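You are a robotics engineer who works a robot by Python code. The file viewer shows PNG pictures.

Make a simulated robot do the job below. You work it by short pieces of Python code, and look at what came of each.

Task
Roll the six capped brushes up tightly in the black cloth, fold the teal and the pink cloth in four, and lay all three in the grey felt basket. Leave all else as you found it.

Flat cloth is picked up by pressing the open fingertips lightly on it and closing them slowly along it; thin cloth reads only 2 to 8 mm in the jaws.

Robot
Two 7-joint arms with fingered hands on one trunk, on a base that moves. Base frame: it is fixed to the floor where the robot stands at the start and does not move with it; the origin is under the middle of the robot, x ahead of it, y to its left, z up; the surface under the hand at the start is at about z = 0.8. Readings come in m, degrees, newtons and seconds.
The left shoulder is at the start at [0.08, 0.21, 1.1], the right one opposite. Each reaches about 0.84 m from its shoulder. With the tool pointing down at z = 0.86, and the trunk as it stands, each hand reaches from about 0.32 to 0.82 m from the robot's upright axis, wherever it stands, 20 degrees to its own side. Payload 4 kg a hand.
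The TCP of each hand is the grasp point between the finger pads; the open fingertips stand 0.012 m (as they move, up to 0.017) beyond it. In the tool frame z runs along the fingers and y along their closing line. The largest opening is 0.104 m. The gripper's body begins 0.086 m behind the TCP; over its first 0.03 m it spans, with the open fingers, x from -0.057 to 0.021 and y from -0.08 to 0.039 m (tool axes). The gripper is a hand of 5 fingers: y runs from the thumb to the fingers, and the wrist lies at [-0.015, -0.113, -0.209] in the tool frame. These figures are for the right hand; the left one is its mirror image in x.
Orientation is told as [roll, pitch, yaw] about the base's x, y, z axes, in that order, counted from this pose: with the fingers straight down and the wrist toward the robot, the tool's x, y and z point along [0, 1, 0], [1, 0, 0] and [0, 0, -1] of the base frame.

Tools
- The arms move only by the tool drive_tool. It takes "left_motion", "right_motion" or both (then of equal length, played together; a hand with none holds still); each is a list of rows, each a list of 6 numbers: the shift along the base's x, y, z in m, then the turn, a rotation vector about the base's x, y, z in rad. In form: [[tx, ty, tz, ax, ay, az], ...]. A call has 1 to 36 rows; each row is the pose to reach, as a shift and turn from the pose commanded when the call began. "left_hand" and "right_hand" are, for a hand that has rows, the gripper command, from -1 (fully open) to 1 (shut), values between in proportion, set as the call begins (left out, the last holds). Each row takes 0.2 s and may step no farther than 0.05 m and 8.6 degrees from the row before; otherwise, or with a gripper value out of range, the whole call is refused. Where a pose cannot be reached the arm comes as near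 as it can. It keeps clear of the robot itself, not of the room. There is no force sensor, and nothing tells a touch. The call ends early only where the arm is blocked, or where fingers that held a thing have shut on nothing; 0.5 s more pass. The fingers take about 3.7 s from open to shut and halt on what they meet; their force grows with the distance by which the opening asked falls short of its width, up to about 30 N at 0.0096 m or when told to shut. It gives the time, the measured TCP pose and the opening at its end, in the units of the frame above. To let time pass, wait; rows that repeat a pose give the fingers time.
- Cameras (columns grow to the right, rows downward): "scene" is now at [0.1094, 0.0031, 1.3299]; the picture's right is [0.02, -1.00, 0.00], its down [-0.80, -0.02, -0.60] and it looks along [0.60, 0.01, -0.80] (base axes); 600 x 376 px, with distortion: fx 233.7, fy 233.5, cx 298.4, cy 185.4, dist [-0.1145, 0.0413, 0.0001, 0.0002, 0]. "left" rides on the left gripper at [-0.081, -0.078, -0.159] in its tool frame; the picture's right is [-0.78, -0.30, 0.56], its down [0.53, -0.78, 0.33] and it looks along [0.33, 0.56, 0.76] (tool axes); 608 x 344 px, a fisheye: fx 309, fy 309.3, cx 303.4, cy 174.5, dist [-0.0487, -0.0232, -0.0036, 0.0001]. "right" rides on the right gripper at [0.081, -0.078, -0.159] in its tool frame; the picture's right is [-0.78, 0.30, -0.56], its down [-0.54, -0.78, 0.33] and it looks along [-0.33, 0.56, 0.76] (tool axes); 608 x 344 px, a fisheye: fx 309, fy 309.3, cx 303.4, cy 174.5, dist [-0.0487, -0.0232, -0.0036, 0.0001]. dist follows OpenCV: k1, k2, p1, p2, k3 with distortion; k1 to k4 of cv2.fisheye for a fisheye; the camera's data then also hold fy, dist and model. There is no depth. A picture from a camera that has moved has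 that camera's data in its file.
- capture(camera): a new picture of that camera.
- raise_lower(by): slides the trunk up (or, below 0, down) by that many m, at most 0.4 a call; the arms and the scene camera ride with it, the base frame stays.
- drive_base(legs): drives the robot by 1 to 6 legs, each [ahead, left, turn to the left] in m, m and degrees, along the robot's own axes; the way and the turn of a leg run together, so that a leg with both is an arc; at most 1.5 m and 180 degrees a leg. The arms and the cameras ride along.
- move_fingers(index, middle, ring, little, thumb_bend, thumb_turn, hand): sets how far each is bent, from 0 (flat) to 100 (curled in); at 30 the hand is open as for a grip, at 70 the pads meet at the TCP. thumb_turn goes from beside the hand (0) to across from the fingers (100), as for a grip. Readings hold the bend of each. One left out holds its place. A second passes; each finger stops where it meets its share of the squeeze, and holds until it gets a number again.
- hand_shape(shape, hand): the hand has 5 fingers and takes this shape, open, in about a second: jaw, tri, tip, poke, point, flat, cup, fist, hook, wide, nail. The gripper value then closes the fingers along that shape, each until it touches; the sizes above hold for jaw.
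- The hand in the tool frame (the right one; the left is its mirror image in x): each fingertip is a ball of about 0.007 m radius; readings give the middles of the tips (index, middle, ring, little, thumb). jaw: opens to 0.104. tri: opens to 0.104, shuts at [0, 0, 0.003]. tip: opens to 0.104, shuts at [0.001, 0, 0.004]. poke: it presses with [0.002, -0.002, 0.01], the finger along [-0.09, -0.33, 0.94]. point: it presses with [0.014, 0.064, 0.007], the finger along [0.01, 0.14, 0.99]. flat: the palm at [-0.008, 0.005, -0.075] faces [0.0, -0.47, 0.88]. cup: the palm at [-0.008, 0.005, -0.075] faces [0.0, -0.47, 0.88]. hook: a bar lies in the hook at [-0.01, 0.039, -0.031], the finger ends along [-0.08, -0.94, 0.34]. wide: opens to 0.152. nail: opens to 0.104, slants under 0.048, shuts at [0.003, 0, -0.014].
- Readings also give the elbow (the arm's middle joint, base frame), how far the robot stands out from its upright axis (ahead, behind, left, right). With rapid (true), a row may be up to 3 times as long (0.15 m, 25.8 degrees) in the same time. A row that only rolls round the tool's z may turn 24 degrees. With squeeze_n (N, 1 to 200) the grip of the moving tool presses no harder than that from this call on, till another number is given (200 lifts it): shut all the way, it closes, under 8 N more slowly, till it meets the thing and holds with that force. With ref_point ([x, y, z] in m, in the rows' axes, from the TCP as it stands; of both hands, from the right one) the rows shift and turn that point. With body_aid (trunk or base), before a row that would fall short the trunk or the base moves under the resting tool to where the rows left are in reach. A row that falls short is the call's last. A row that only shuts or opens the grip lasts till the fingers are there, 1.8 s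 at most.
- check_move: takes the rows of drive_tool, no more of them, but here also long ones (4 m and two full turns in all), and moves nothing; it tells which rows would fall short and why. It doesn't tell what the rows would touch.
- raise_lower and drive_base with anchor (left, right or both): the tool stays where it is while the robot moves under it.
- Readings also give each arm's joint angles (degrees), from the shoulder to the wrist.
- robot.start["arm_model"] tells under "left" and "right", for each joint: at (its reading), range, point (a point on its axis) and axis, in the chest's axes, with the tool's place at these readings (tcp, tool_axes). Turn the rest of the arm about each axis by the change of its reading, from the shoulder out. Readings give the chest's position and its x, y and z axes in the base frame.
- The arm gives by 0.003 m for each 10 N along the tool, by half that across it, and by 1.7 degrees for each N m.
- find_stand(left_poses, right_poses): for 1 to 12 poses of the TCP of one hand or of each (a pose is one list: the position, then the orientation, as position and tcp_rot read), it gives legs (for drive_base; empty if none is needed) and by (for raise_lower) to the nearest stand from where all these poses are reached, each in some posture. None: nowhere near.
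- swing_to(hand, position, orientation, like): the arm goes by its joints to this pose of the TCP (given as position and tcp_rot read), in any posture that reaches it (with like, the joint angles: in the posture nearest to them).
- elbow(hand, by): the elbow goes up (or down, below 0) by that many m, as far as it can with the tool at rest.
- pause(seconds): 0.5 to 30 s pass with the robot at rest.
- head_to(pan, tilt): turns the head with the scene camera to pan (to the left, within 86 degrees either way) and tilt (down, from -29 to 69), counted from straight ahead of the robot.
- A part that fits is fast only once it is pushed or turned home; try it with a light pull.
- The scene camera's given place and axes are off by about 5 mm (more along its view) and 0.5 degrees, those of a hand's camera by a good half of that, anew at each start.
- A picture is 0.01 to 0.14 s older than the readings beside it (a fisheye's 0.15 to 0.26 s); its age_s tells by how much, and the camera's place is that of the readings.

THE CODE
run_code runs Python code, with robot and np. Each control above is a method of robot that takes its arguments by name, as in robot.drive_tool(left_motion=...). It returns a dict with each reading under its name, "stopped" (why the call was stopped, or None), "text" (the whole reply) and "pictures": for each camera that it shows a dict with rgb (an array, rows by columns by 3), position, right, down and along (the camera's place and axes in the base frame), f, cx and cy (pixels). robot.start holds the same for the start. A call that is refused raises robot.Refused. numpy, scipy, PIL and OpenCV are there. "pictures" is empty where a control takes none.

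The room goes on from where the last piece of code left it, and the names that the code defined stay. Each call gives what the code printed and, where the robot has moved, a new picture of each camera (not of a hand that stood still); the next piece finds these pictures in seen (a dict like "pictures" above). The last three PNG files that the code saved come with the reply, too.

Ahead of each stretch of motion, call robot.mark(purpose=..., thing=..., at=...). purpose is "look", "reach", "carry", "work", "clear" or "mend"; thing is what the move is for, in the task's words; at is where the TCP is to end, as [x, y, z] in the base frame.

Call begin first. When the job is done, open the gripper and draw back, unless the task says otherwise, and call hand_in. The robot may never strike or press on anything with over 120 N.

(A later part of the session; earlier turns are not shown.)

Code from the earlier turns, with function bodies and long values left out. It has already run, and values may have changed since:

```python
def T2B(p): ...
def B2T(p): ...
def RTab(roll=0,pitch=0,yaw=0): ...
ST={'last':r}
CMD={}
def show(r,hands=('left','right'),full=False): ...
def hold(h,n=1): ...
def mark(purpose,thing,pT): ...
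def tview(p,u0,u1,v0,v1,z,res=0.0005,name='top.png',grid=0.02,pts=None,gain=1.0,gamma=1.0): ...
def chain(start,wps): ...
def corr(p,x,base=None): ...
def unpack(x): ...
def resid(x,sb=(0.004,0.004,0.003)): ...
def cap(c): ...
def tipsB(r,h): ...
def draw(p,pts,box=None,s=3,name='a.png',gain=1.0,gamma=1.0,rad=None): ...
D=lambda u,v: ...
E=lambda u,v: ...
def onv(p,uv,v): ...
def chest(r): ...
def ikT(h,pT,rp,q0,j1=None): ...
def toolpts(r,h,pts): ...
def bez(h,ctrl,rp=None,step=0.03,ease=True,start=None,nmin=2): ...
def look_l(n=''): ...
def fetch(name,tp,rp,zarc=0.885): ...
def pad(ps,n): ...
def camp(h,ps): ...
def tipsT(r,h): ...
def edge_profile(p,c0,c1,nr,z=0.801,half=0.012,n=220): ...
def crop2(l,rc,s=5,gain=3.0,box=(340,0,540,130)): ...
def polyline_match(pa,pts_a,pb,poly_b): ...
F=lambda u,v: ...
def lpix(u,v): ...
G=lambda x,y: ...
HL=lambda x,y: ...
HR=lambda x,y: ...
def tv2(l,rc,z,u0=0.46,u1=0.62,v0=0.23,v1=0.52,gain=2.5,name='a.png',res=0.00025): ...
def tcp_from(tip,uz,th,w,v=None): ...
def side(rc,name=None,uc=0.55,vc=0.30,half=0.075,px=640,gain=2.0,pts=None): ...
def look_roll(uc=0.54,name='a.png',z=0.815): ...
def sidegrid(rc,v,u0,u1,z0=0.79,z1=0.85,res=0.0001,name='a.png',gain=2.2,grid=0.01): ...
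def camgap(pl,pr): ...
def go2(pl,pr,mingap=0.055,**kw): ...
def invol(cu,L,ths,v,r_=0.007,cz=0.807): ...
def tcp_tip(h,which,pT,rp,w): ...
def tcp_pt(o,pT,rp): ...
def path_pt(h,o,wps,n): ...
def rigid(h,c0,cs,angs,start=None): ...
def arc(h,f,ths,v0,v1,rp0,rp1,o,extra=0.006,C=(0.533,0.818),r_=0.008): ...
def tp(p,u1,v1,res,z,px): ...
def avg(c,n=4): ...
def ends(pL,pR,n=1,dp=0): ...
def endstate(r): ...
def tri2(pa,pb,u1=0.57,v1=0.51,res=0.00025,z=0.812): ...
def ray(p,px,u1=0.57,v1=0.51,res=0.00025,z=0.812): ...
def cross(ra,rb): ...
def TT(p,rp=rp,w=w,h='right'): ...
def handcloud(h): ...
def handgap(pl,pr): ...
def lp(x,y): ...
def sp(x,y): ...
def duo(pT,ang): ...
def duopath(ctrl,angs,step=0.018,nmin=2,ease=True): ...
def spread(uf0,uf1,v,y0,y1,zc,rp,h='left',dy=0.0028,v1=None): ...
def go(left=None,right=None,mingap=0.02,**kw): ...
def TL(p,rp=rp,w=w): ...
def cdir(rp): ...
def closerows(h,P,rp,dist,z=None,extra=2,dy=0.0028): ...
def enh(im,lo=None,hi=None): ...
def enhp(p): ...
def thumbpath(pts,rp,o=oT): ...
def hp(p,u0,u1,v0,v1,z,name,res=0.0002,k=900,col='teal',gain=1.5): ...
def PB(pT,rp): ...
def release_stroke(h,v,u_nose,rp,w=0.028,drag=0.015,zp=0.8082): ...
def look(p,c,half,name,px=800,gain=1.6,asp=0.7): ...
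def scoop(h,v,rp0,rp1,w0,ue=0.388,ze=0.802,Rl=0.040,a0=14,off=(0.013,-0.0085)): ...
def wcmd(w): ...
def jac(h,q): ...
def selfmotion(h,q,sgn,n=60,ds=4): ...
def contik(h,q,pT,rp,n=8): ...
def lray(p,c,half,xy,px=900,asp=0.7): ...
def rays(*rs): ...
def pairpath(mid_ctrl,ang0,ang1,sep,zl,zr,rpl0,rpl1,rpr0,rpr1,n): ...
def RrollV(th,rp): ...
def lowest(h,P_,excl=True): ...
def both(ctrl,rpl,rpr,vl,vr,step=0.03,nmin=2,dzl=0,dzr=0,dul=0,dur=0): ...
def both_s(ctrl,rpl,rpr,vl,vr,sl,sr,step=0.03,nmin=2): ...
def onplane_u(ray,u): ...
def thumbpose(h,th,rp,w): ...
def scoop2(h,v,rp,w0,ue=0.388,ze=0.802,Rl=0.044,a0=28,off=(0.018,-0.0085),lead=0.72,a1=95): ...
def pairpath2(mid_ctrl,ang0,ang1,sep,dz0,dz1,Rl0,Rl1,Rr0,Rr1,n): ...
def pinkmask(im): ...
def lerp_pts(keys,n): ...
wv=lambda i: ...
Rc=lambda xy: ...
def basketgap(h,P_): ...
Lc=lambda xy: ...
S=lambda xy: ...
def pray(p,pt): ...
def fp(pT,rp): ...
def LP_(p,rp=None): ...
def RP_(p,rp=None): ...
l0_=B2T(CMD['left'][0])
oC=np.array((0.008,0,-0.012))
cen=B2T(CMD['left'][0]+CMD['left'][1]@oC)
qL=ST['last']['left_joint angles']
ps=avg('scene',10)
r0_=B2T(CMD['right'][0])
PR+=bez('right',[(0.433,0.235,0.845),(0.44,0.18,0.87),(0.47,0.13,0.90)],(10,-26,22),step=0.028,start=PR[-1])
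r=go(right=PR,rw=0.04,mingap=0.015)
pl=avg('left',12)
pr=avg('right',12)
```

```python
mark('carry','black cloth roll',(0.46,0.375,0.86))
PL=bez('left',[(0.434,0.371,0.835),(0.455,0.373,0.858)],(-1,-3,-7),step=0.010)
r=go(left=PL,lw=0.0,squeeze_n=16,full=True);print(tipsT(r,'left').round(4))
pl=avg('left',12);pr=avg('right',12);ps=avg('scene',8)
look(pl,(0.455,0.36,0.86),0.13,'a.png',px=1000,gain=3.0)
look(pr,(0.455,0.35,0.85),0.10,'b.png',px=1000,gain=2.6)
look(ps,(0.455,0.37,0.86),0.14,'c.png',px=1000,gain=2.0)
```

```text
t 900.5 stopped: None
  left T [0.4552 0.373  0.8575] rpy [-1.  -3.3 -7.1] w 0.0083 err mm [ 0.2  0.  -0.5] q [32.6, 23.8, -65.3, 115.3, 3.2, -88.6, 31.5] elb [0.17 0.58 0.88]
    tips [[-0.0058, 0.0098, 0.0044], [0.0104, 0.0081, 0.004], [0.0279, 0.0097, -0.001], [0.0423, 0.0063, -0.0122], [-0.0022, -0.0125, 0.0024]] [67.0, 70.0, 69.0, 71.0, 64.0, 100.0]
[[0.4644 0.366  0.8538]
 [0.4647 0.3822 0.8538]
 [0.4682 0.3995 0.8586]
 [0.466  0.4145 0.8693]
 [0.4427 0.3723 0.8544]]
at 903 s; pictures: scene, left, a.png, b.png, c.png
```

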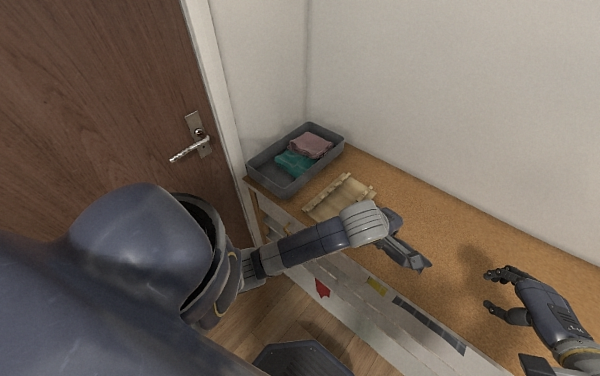

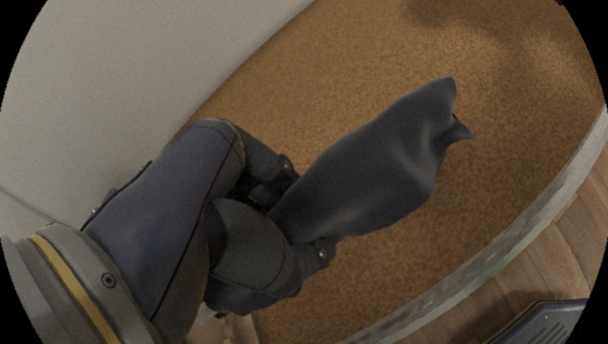

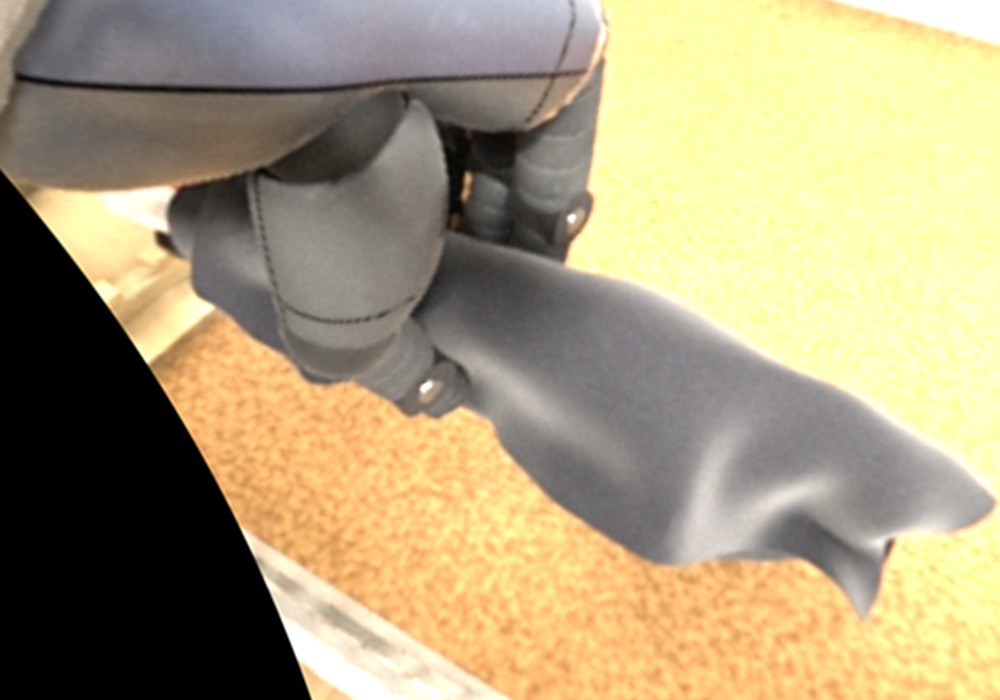

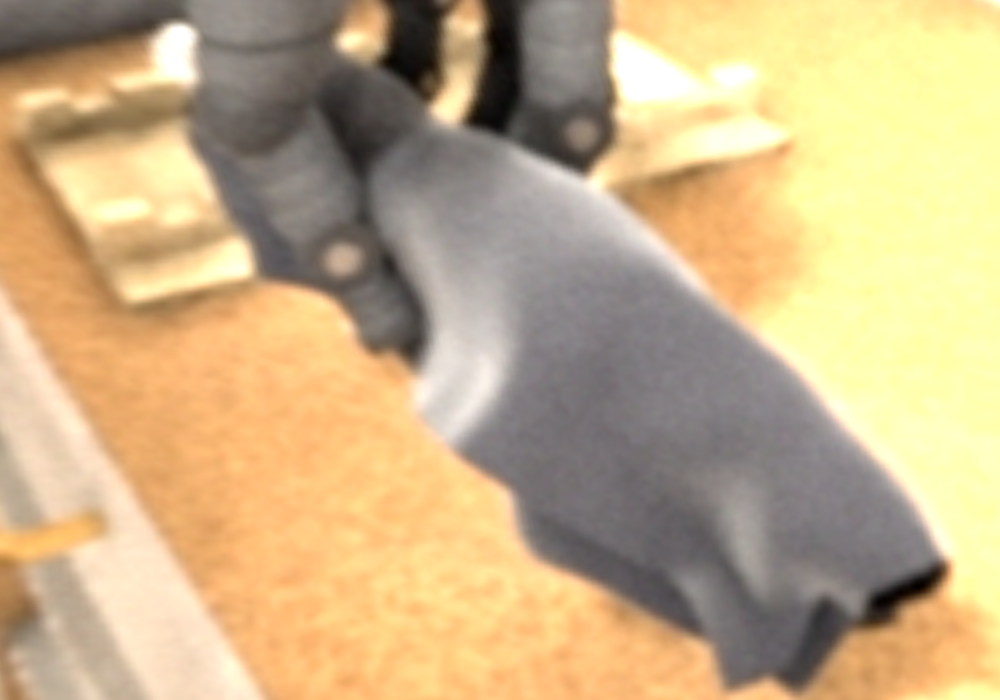

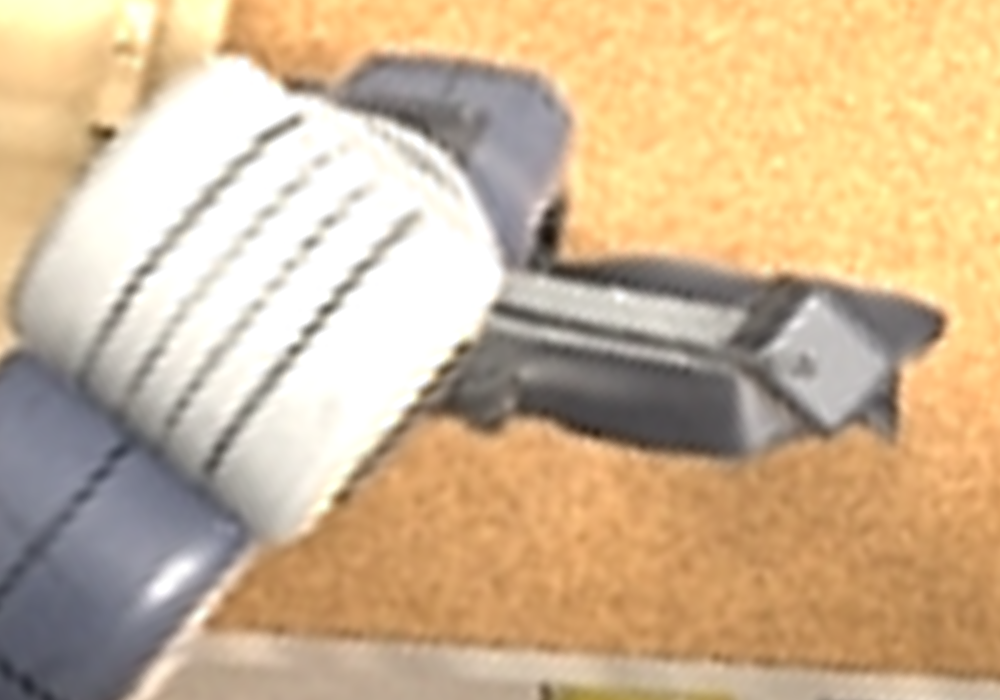

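```python
ca=(0.455,0.36,0.86);cb=(0.455,0.35,0.85)
print('right far corner',rays(lray(pl,ca,0.13,(992,508),px=1000),lray(pr,cb,0.10,(946,568),px=1000)))
print('right near tip',rays(lray(pl,ca,0.13,(865,618),px=1000),lray(pr,cb,0.10,(797,690),px=1000)))
print('white tip',rays(lray(pl,ca,0.13,(108,207),px=1000),lray(pr,cb,0.10,(170,45),px=1000)))
print('near bulge',rays(lray(pl,ca,0.13,(672,562),px=1000),lray(pr,cb,0.10,(520,525),px=1000)))
print('left tail corner',rays(lray(pl,ca,0.13,(305,380),px=1000),lray(pr,cb,0.10,(258,278),px=1000)))
def carrypath(keys,n):
    K=np.array(keys,float);out=[]
    for i in range(1,n+1):
        s=i/n;s=0.35*s+0.65*(3*s*s-2*s**3);Q=list(K)
        while len(Q)>1: Q=[(1-s)*a+s*b for a,b in zip(Q[:-1],Q[1:])]
        x=Q[0];out.append((T2B(x[:3]),RTab(*x[3:])))
    return out
```

```text
right far corner (array([0.4679, 0.244 , 0.8643]), [0.0002, 0.0002])
right near tip (array([0.4466, 0.2539, 0.8392]), [0.0039, 0.0039])
white tip (array([0.4336, 0.4661, 0.8797]), [0.001, 0.001])
near bulge (array([0.428 , 0.2999, 0.851 ]), [0.0001, 0.0001])
left tail corner (array([0.4275, 0.4056, 0.8477]), [0.0003, 0.0003])
at 903 s; pictures: none, as the robot has not moved
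```

```python
mark('carry','black cloth roll',(0.595,0.785,0.83))
K=[(0.455,0.373,0.858,-1,-3,-7),(0.475,0.40,0.925,-1,-4,5),(0.53,0.60,0.93,-1,-8,55),(0.59,0.78,0.925,-1,-10,83),(0.595,0.785,0.895,-1,-10,83)]
PL=carrypath(K,20)
print([B2T(p).round(3) for p,R in PL][::2])
print(basketgap('left',PL)[-6:])
c=go(left=PL,check=True)
r=go(left=PL,full=True);print(tipsT(r,'left').round(4),r['stands out'])
pl=avg('left',12);ps=avg('scene',10)
look(pl,(0.62,0.785,0.87),0.13,'a.png',px=1000,gain=2.6)
look(ps,(0.60,0.785,0.86),0.18,'c.png',px=1000,gain=1.7)
```

```text
[array([0.457, 0.376, 0.864]), array([0.464, 0.391, 0.88 ]), array([0.477, 0.425, 0.897]), array([0.495, 0.481, 0.911]), array([0.518, 0.554, 0.919]), array([0.543, 0.631, 0.921]), array([0.565, 0.699, 0.919]), array([0.581, 0.748, 0.913]), array([0.591, 0.775, 0.905]), array([0.594, 0.784, 0.898])]
[(0.04, 0.899, 0.819), (0.041, 0.895, 0.833), (0.044, 0.891, 0.842), (0.045, 0.887, 0.847), (0.045, 0.884, 0.85), (0.044, 0.881, 0.851)]
20 rows every row is in reach
left fingertips at the last pose, as now bent (base frame): [[0.697, 0.714, 0.893], [0.679, 0.716, 0.893], [0.663, 0.722, 0.897], [0.646, 0.719, 0.907], [0.687, 0.692, 0.891]]
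t 908.2 stopped: None
  left T [0.5952 0.7853 0.8951] rpy [ -1.  -10.   82.8] w 0.0073 err mm [0.2 0.3 0.1] q [33.0, 56.0, -37.5, 60.1, -14.8, -95.5, 73.3] elb [0.27 0.65 0.98]
    tips [[-0.0068, 0.0092, 0.0037], [0.0105, 0.007, 0.0031], [0.0279, 0.0097, -0.001], [0.0423, 0.0063, -0.0122], [-0.0018, -0.0131, 0.0018]] [68.0, 70.0, 69.0, 71.0, 65.0, 100.0]
[[0.6032 0.794  0.8932]
 [0.5858 0.794  0.8931]
 [0.5687 0.7982 0.8973]
 [0.5536 0.7948 0.9075]
 [0.5954 0.7726 0.8911]] [0.62, 0.27, 0.53, 0.34]
at 910 s; pictures: scene, left, a.png, c.png
```

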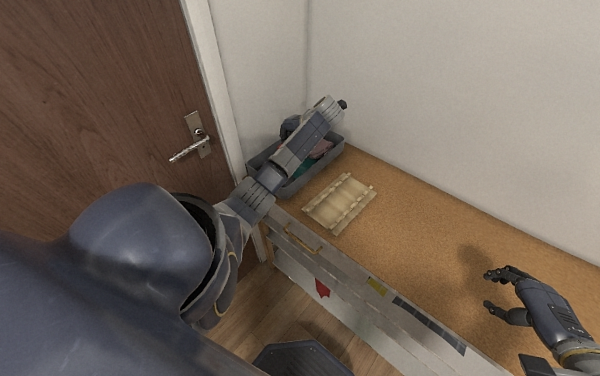

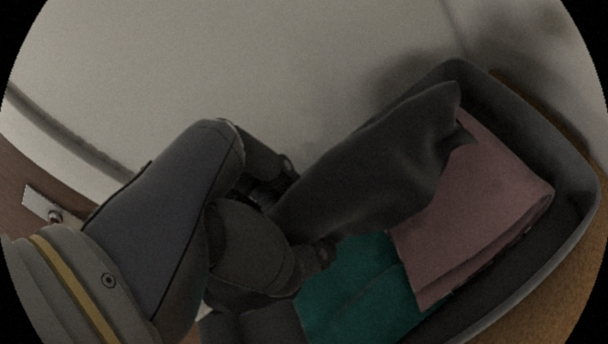

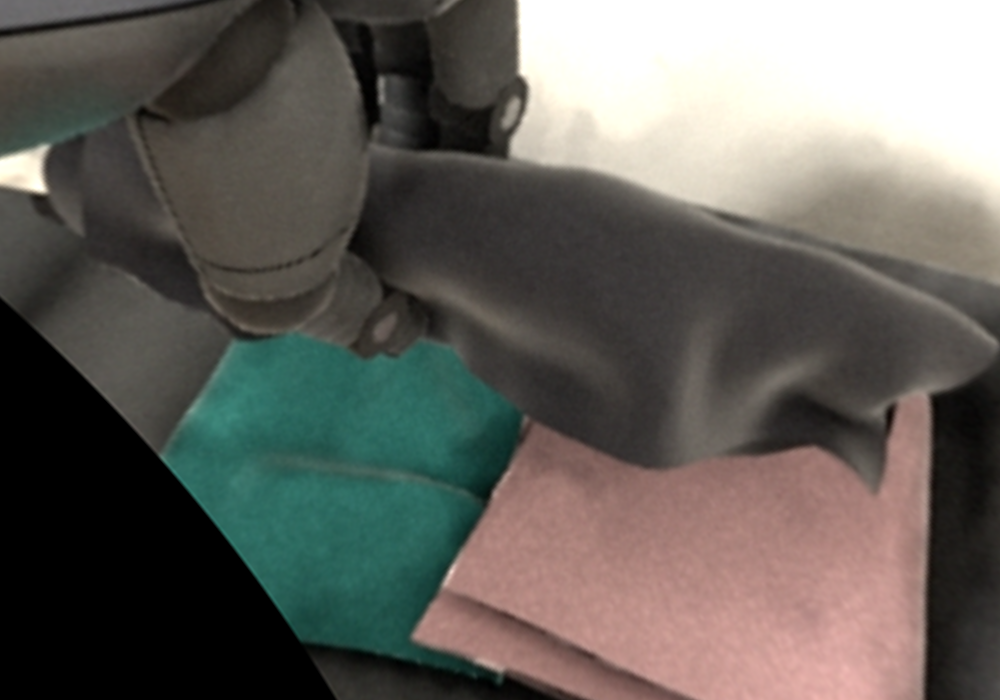

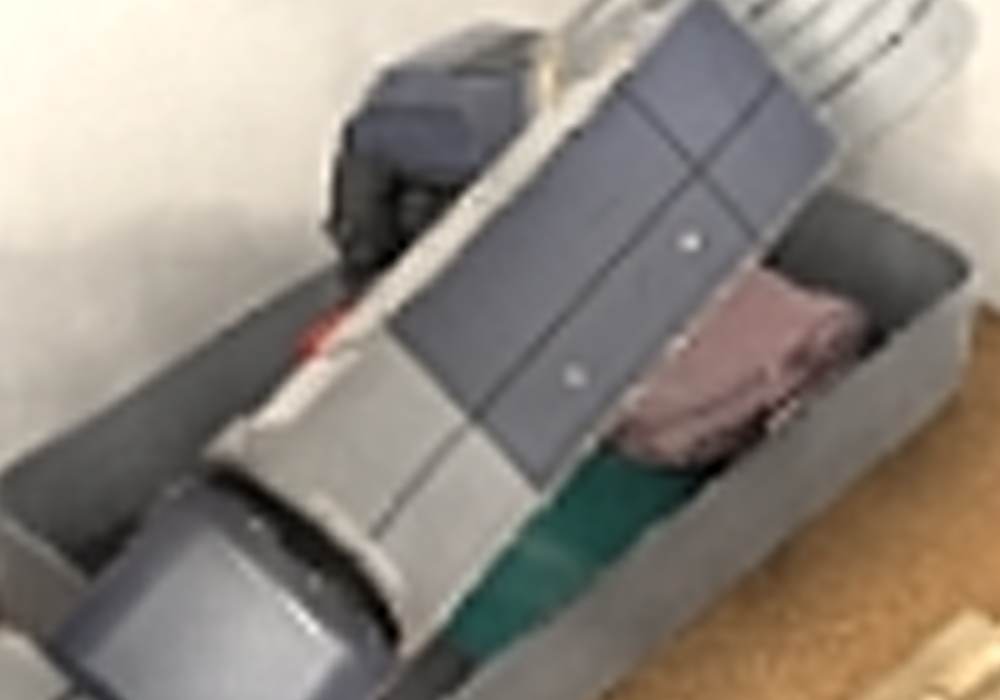

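```python
tview(pl,0.48,0.78,0.68,0.90,0.82,res=0.0003,name='b.png',gain=2.2)
PL=bez('left',[(0.594,0.800,0.875),(0.594,0.802,0.848),(0.594,0.795,0.834),(0.594,0.783,0.8285)],(-1,-20,84),step=0.012)
print([B2T(p).round(3) for p,R in PL]);print(basketgap('left',PL))
c=go(left=PL,check=True)
r=go(left=PL,full=True);print(tipsT(r,'left').round(4),r['stands out'])
pl=avg('left',12);ps=avg('scene',10)
look(pl,(0.63,0.78,0.835),0.12,'a.png',px=1000,gain=2.8)
look(ps,(0.60,0.785,0.84),0.18,'c.png',px=1000,gain=1.7)
```

```text
[array([0.595, 0.788, 0.891]), array([0.595, 0.791, 0.884]), array([0.594, 0.795, 0.876]), array([0.594, 0.797, 0.866]), array([0.594, 0.798, 0.855]), array([0.594, 0.796, 0.845]), array([0.594, 0.792, 0.836]), array([0.594, 0.787, 0.831]), array([0.594, 0.783, 0.828])]
[(0.045, 0.877, 0.853), (0.044, 0.87, 0.855), (0.041, 0.86, 0.857), (0.036, 0.849, 0.858), (0.03, 0.838, 0.856), (0.02, 0.827, 0.853), (0.012, 0.818, 0.847), (0.006, 0.812, 0.841), (0.002, 0.809, 0.836)]
9 rows every row is in reach
left fingertips at the last pose, as now bent (base frame): [[0.695, 0.713, 0.828], [0.677, 0.714, 0.828], [0.662, 0.719, 0.833], [0.645, 0.716, 0.842], [0.686, 0.69, 0.821]]
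t 911.9 stopped: None
  left T [0.5937 0.7836 0.8316] rpy [ -1.3 -20.3  84.4] w 0.0076 err mm [-0.3  0.6  3.1] q [30.8, 48.7, -43.1, 54.9, -26.2, -88.6, 85.8] elb [0.26 0.63 0.95]
    tips [[-0.0068, 0.0092, 0.0037], [0.0105, 0.007, 0.0031], [0.0279, 0.0097, -0.001], [0.0423, 0.0063, -0.0122], [-0.002, -0.0147, 0.0022]] [67.0, 70.0, 69.0, 71.0, 65.0, 100.0]
[[0.6015 0.7927 0.8315]
 [0.5841 0.7923 0.8309]
 [0.5668 0.7952 0.8353]
 [0.5515 0.7897 0.8443]
 [0.5945 0.7704 0.8245]] [0.62, 0.27, 0.52, 0.34]
at 912 s; pictures: scene, left, b.png, a.png, c.png
```

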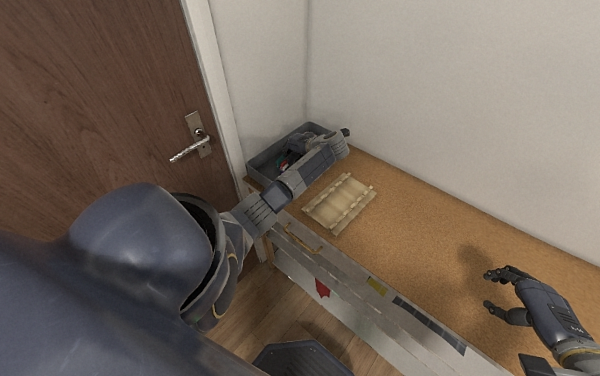

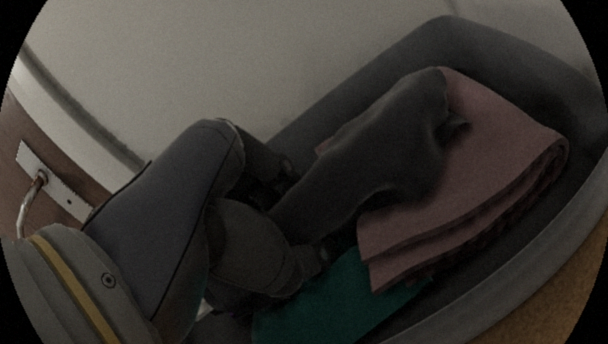

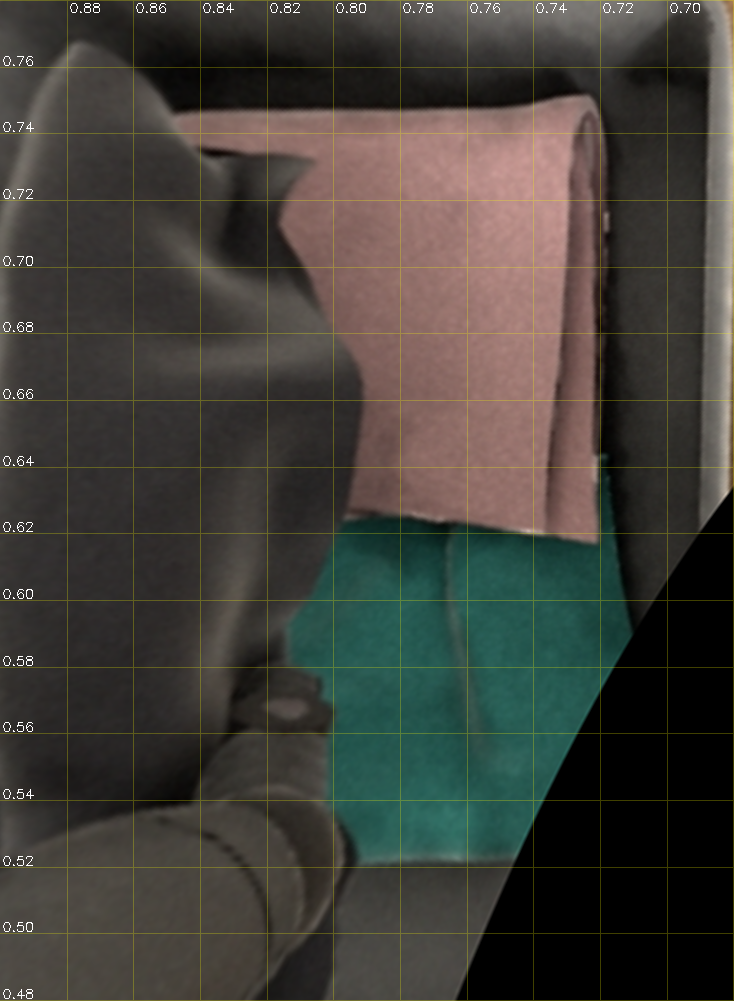

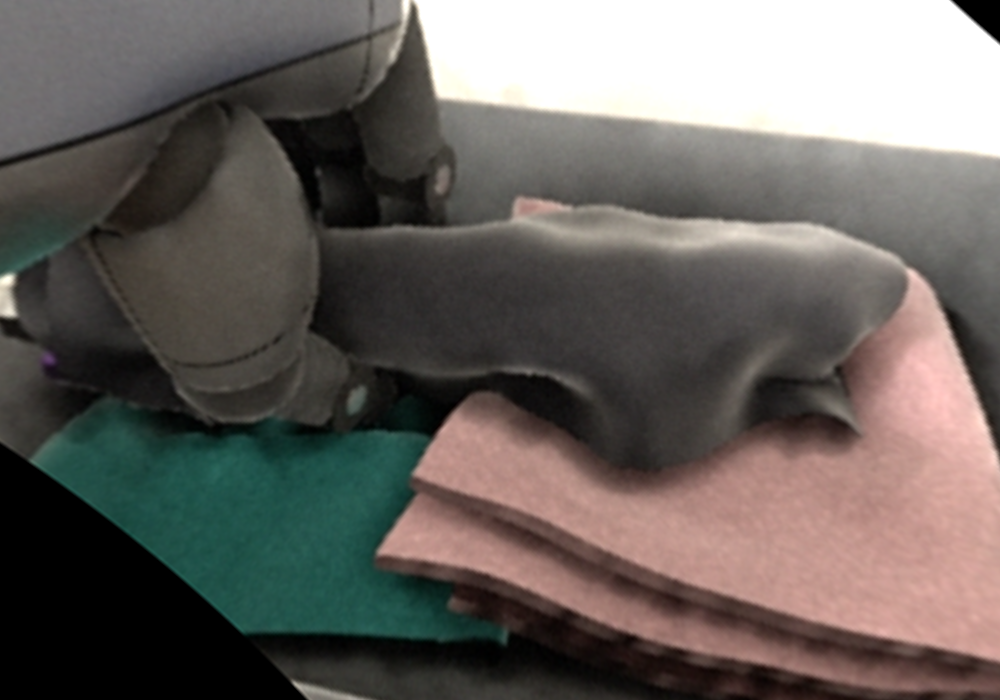

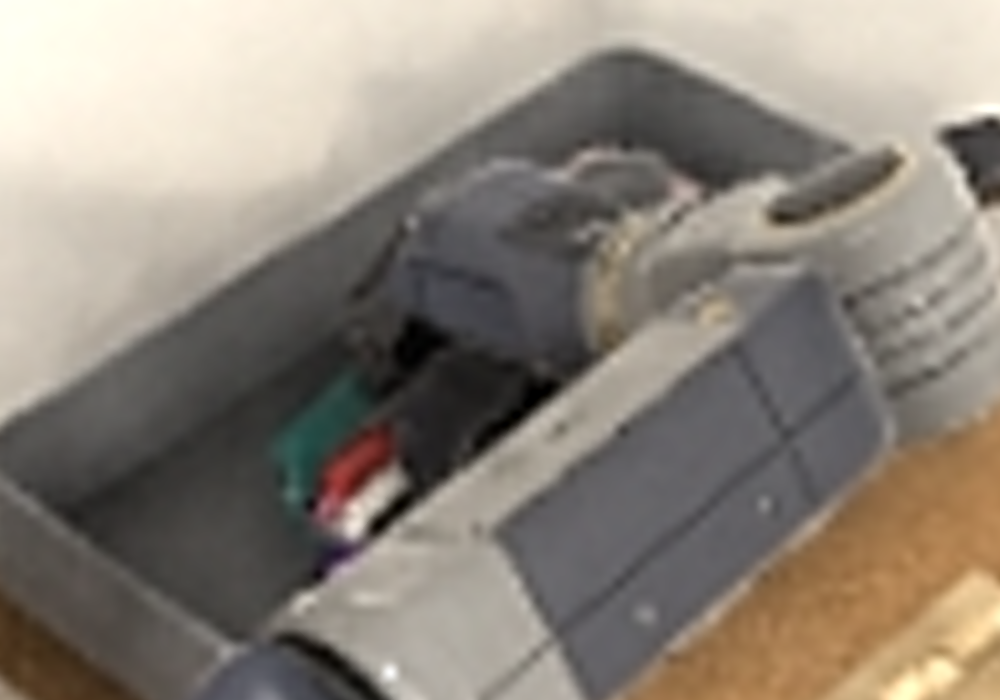

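```python
mark('clear','black cloth roll',(0.55,0.75,0.92))
ws=[0.012,0.018,0.024,0.029,0.035,0.040,0.046,0.051,0.057,0.062,0.062]
rows=[]
for i,w in enumerate(ws):
    s=(i+1)/len(ws)
    th=np.array((0.5945-0.005*s,0.7704-(w-0.008)/2*0.95,0.8255+0.002*s))
    rows.append(thumbpose('left',th,(-1,-20+14*min(1,1.3*s),84+4*s),w))
print([B2T(p).round(3) for p,R in rows][::2])
up=bez('left',[(0.588,0.784,0.875),(0.585,0.783,0.905),(0.555,0.765,0.925)],(0,-8,62),step=0.025,start=rows[-1])
print([g[0] for g in basketgap('left',rows+up)])
r=go(left=rows+up,lw=0.062,full=True);print(r['stands out'])
pl=avg('left',12);ps=avg('scene',10)
look(pl,(0.61,0.78,0.835),0.13,'a.png',px=1000,gain=2.8)
tview(pl,0.46,0.78,0.68,0.90,0.835,res=0.0003,name='b.png',gain=2.6,gamma=0.85)
look(ps,(0.60,0.785,0.84),0.18,'c.png',px=1000,gain=1.7)
```

```text
[array([0.595, 0.781, 0.833]), array([0.595, 0.781, 0.834]), array([0.594, 0.782, 0.835]), array([0.593, 0.783, 0.834]), array([0.592, 0.783, 0.834]), array([0.591, 0.783, 0.835])]
[0.0, 0.002, 0.004, 0.007, 0.009, 0.012, 0.014, 0.016, 0.017, 0.018, 0.018, 0.021, 0.029, 0.038, 0.047, 0.055, 0.059]
t 915.9 stopped: None
  left T [0.5548 0.7647 0.9256] rpy [ 0. -8. 62.] w 0.0626 err mm [-0.2 -0.3  0.6] q [44.3, 48.7, -39.5, 84.2, -6.1, -95.6, 51.3] elb [0.22 0.67 0.95]
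    tips [[-0.0063, 0.0382, 0.004], [0.0115, 0.0379, 0.0051], [0.0279, 0.0379, -0.0005], [0.0414, 0.0372, -0.0105], [0.0002, -0.0393, 0.0024]] [46.0, 46.0, 46.0, 47.0, 46.0, 99.0]
[0.6, 0.27, 0.53, 0.34]
at 916 s; pictures: scene, left, a.png, b.png, c.png
```

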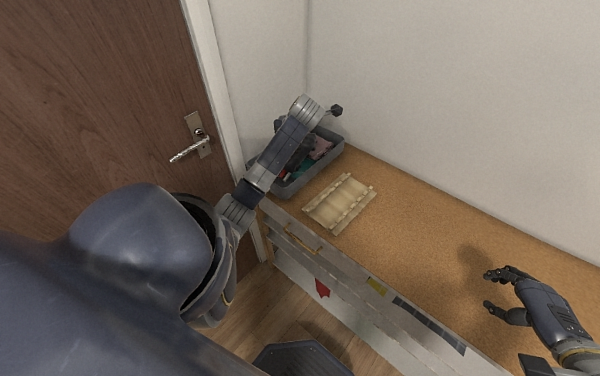

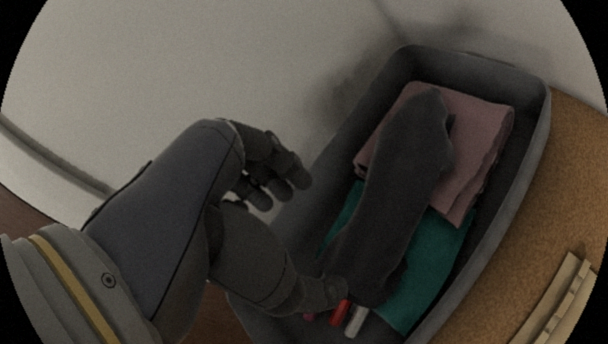

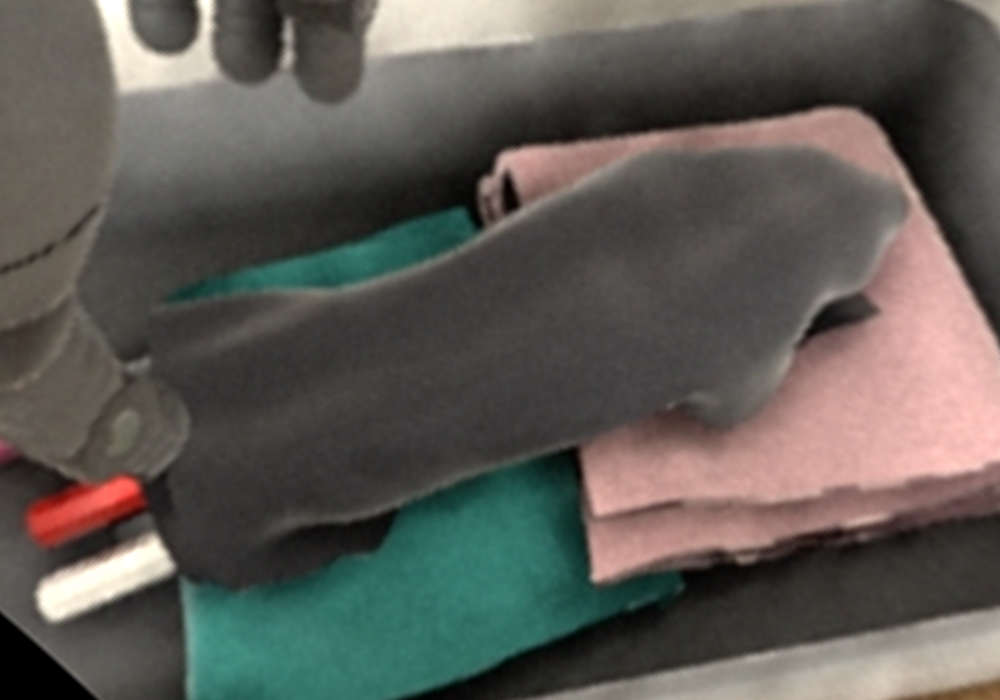

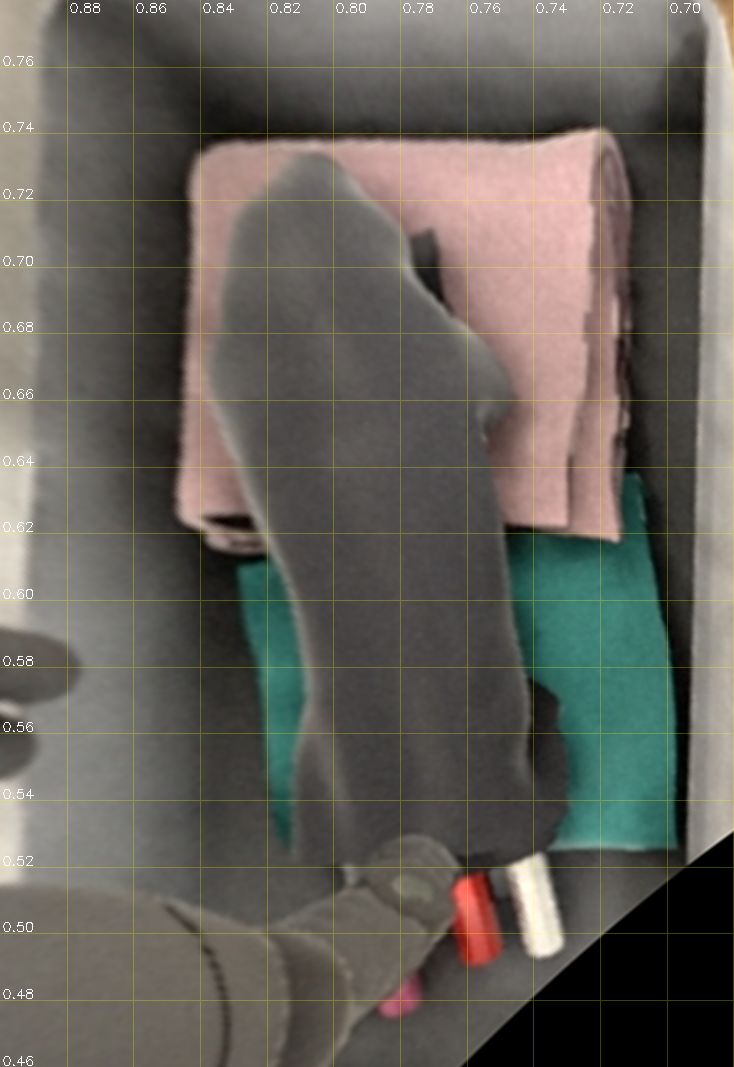

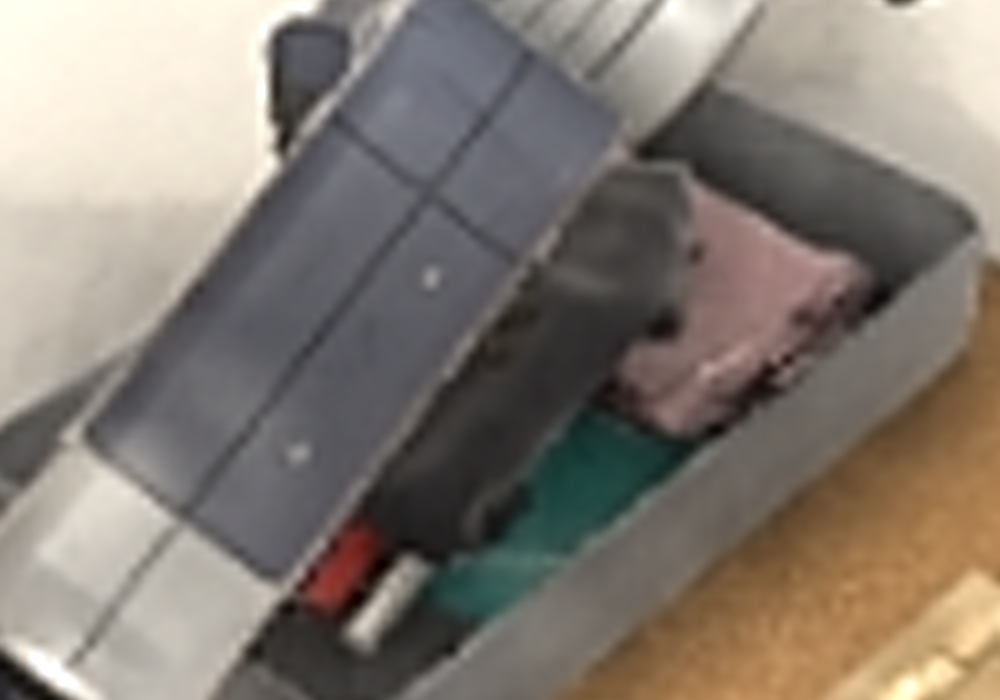

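```python
mark('mend','brushes',(0.42,0.745,0.915))
PL=bez('left',[(0.49,0.755,0.93),(0.425,0.745,0.918)],(0,0,10),step=0.03)
q=ST['last']['left_joint angles'];print(contik('left',q,(0.425,0.745,0.918),(0,0,10)).round(0))
c=go(left=PL,check=True)
r=go(left=PL,lw=0.104,full=True);print(r['stands out'])
pl=avg('left',16);ps=avg('scene',12)
print(B2T(pl['position']))
look(pl,(0.52,0.77,0.825),0.085,'a.png',px=1000,gain=2.8)
tview(pl,0.42,0.64,0.68,0.88,0.825,res=0.00025,name='b.png',gain=2.6,gamma=0.85)
look(ps,(0.58,0.785,0.83),0.16,'c.png',px=1000,gain=1.8)
```

```text
[ 73.  37. -37. 106.  37. -97.  -9.]
9 rows every row is in reach
left fingertips at the last pose, as now bent (base frame): [[0.552, 0.683, 0.914], [0.551, 0.7, 0.914], [0.55, 0.717, 0.918], [0.548, 0.73, 0.929], [0.475, 0.685, 0.915]]
t 918.1 stopped: None
  left T [0.4241 0.7448 0.9187] rpy [ 0.1 -0.1  9.7] w 0.0966 err mm [-0.9 -0.2  0.7] q [73.2, 36.5, -35.9, 106.6, 36.7, -97.2, -9.7] elb [0.12 0.67 0.91]
    tips [[-0.0059, 0.0544, 0.0043], [0.0111, 0.059, 0.004], [0.0281, 0.0605, 0.0006], [0.0418, 0.0549, -0.0176], [0.0001, -0.0606, 0.0017]] [33.0, 30.0, 30.0, 33.0, 35.0, 97.0]
[0.52, 0.27, 0.51, 0.34]
[0.3621 0.6527 1.0745]
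at 920 s; pictures: scene, left, a.png, b.png, c.png
```

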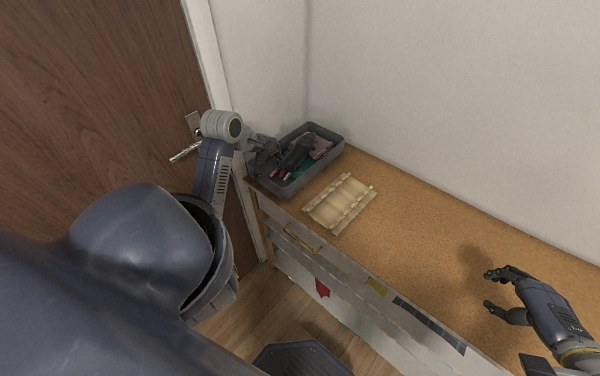

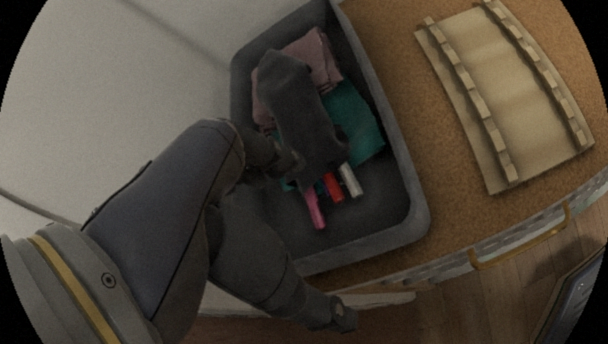

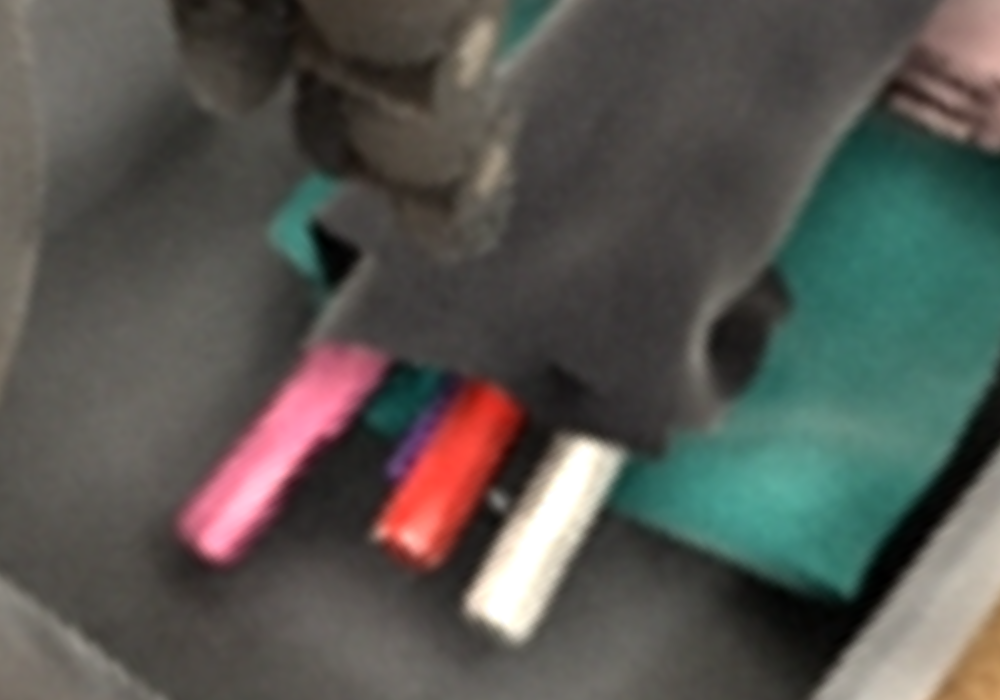

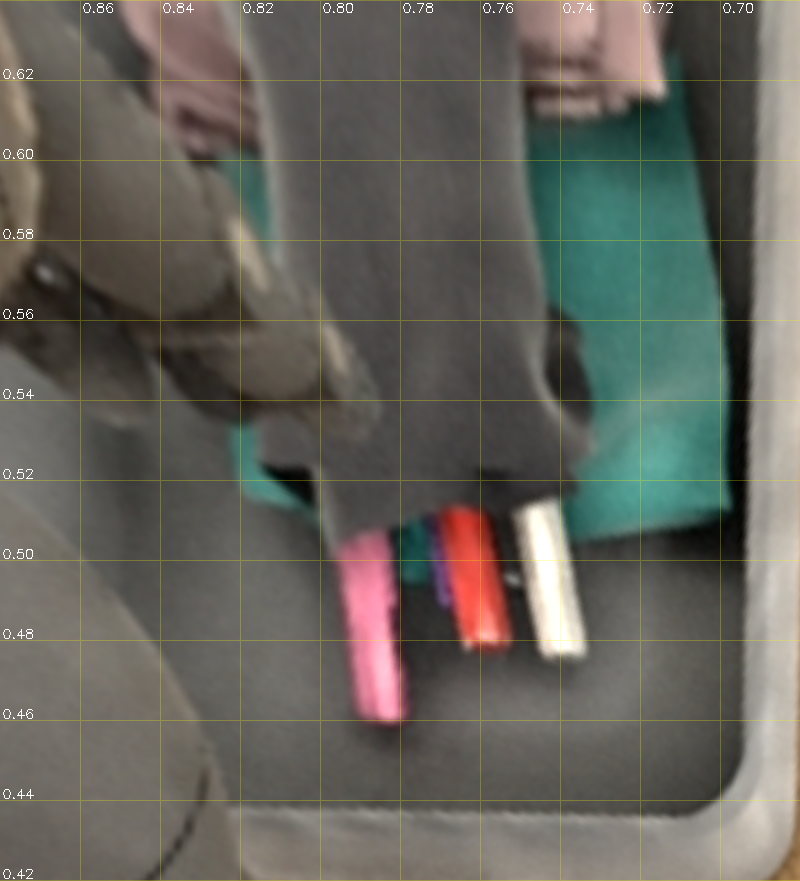

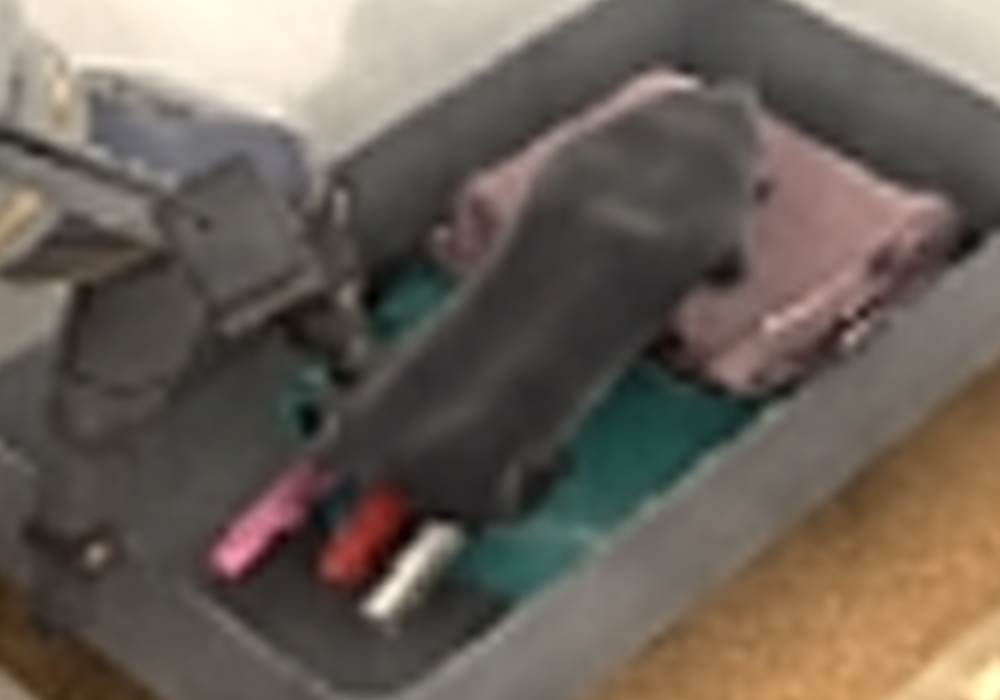

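```python
ca=(0.52,0.77,0.825);cs=(0.58,0.785,0.83)
for nm,a,b in [('pink',(200,540),(222,570)),('red',(405,548),(338,572)),('white',(497,622),(378,608))]:
    print(nm,rays(lray(pl,ca,0.085,a,px=1000),lray(ps,cs,0.16,b,px=1000)))
pl_h=pl
r=robot.move_fingers(index=24,middle=24,ring=24,little=24,thumb_bend=0,thumb_turn=0,hand='left');show(r,('left',),True)
print(tipsT(r,'left').round(4))
pl=avg('left',10);ps=avg('scene',8)
look(pl,ca,0.085,'a.png',px=1000,gain=2.8)
look(ps,(0.47,0.76,0.90),0.16,'c.png',px=1000,gain=1.8)
```

```text
pink (array([0.4669, 0.7946, 0.8087]), [0.0012, 0.0012])
red (array([0.4809, 0.7597, 0.8215]), [0.0, 0.0])
white (array([0.4777, 0.7395, 0.8232]), [0.0004, 0.0004])
t 923.6 stopped: None
  left T [0.4245 0.7451 0.9187] rpy [ 0.2 -0.1  9.8] w 0.1301 err mm [-0.5  0.1  0.7] q [73.1, 36.5, -35.9, 106.6, 36.6, -97.2, -9.5] elb [0.12 0.67 0.91]
    tips [[-0.0078, 0.0659, -0.0002], [0.0112, 0.0696, 0.0017], [0.029, 0.0678, -0.0025], [0.0443, 0.0555, -0.0188], [-0.0291, -0.0772, -0.0094]] [25.0, 24.0, 24.0, 31.0, 6.0, 80.0]
[[0.4907 0.7486 0.919 ]
 [0.4911 0.768  0.9172]
 [0.4863 0.7852 0.9214]
 [0.4716 0.7981 0.9378]
 [0.3533 0.7032 0.9279]]
at 924 s; pictures: scene, left, a.png, c.png
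```

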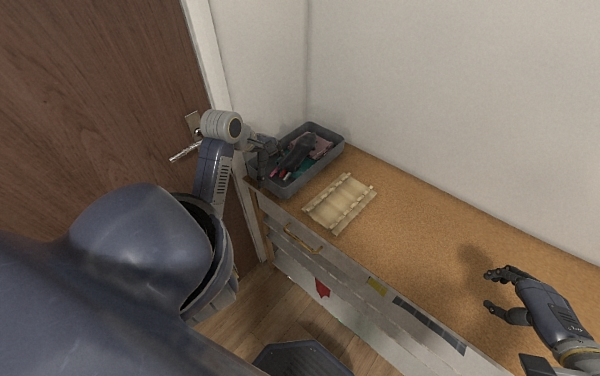

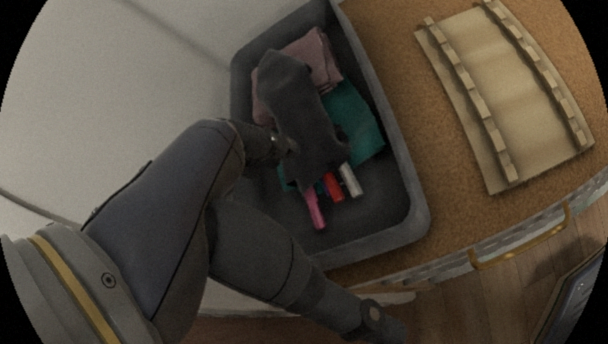

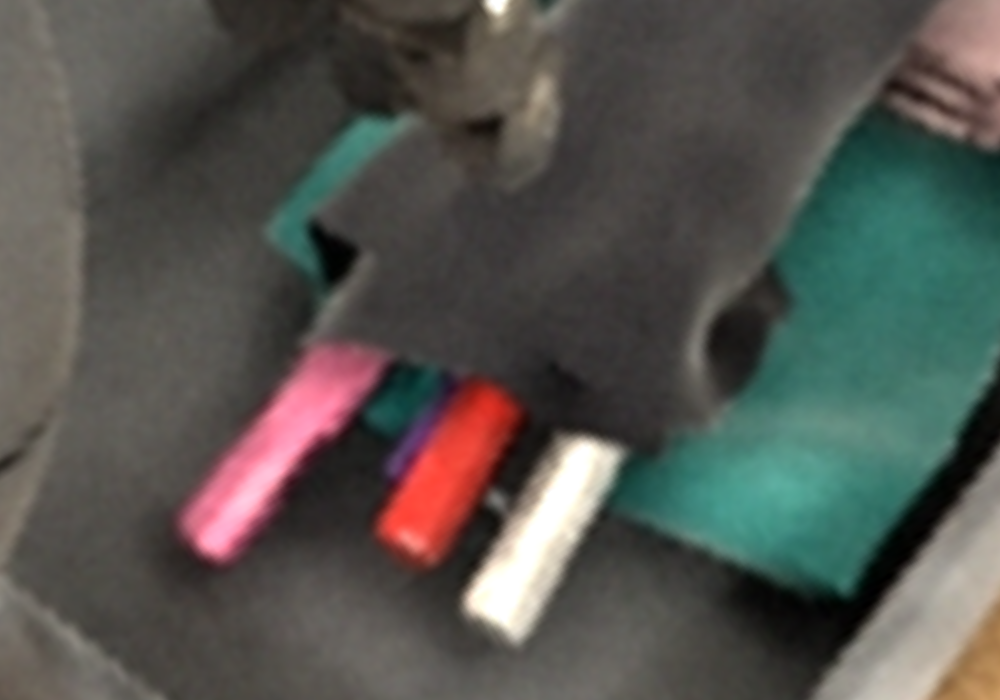

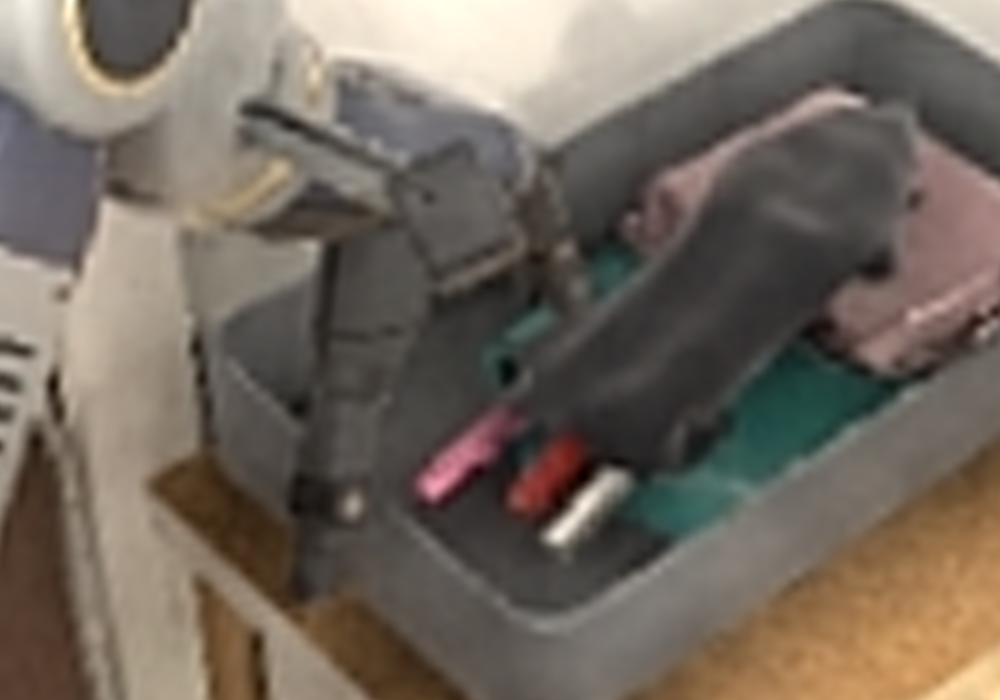

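```python
c=robot.check_move(left_motion=[[0,0,0,0,0,0]]);print(c['text'])
tips=np.array(eval(c['text'].split('(base frame): ')[1].split('\n')[0]))
print(B2T(tips).round(3));print(((tips-CMD['left'][0])@CMD['left'][1]).round(4))
ps=avg('scene',8);look(ps,(0.42,0.74,0.93),0.16,'c.png',px=900,gain=1.8)
```

```text
every row is in reach
left fingertips at the last pose, as now bent (base frame): [[0.58, 0.683, 0.918], [0.582, 0.701, 0.916], [0.58, 0.719, 0.92], [0.567, 0.734, 0.937], [0.438, 0.653, 0.927]]
[[0.491 0.749 0.918]
 [0.491 0.768 0.916]
 [0.487 0.785 0.92 ]
 [0.472 0.798 0.937]
 [0.354 0.702 0.927]]
[[-0.0071  0.0659 -0.    ]
 [ 0.0108  0.0688  0.002 ]
 [ 0.0289  0.0677 -0.002 ]
 [ 0.0445  0.0555 -0.019 ]
 [-0.0299 -0.0774 -0.009 ]]
at 924 s; pictures: scene, c.png
```

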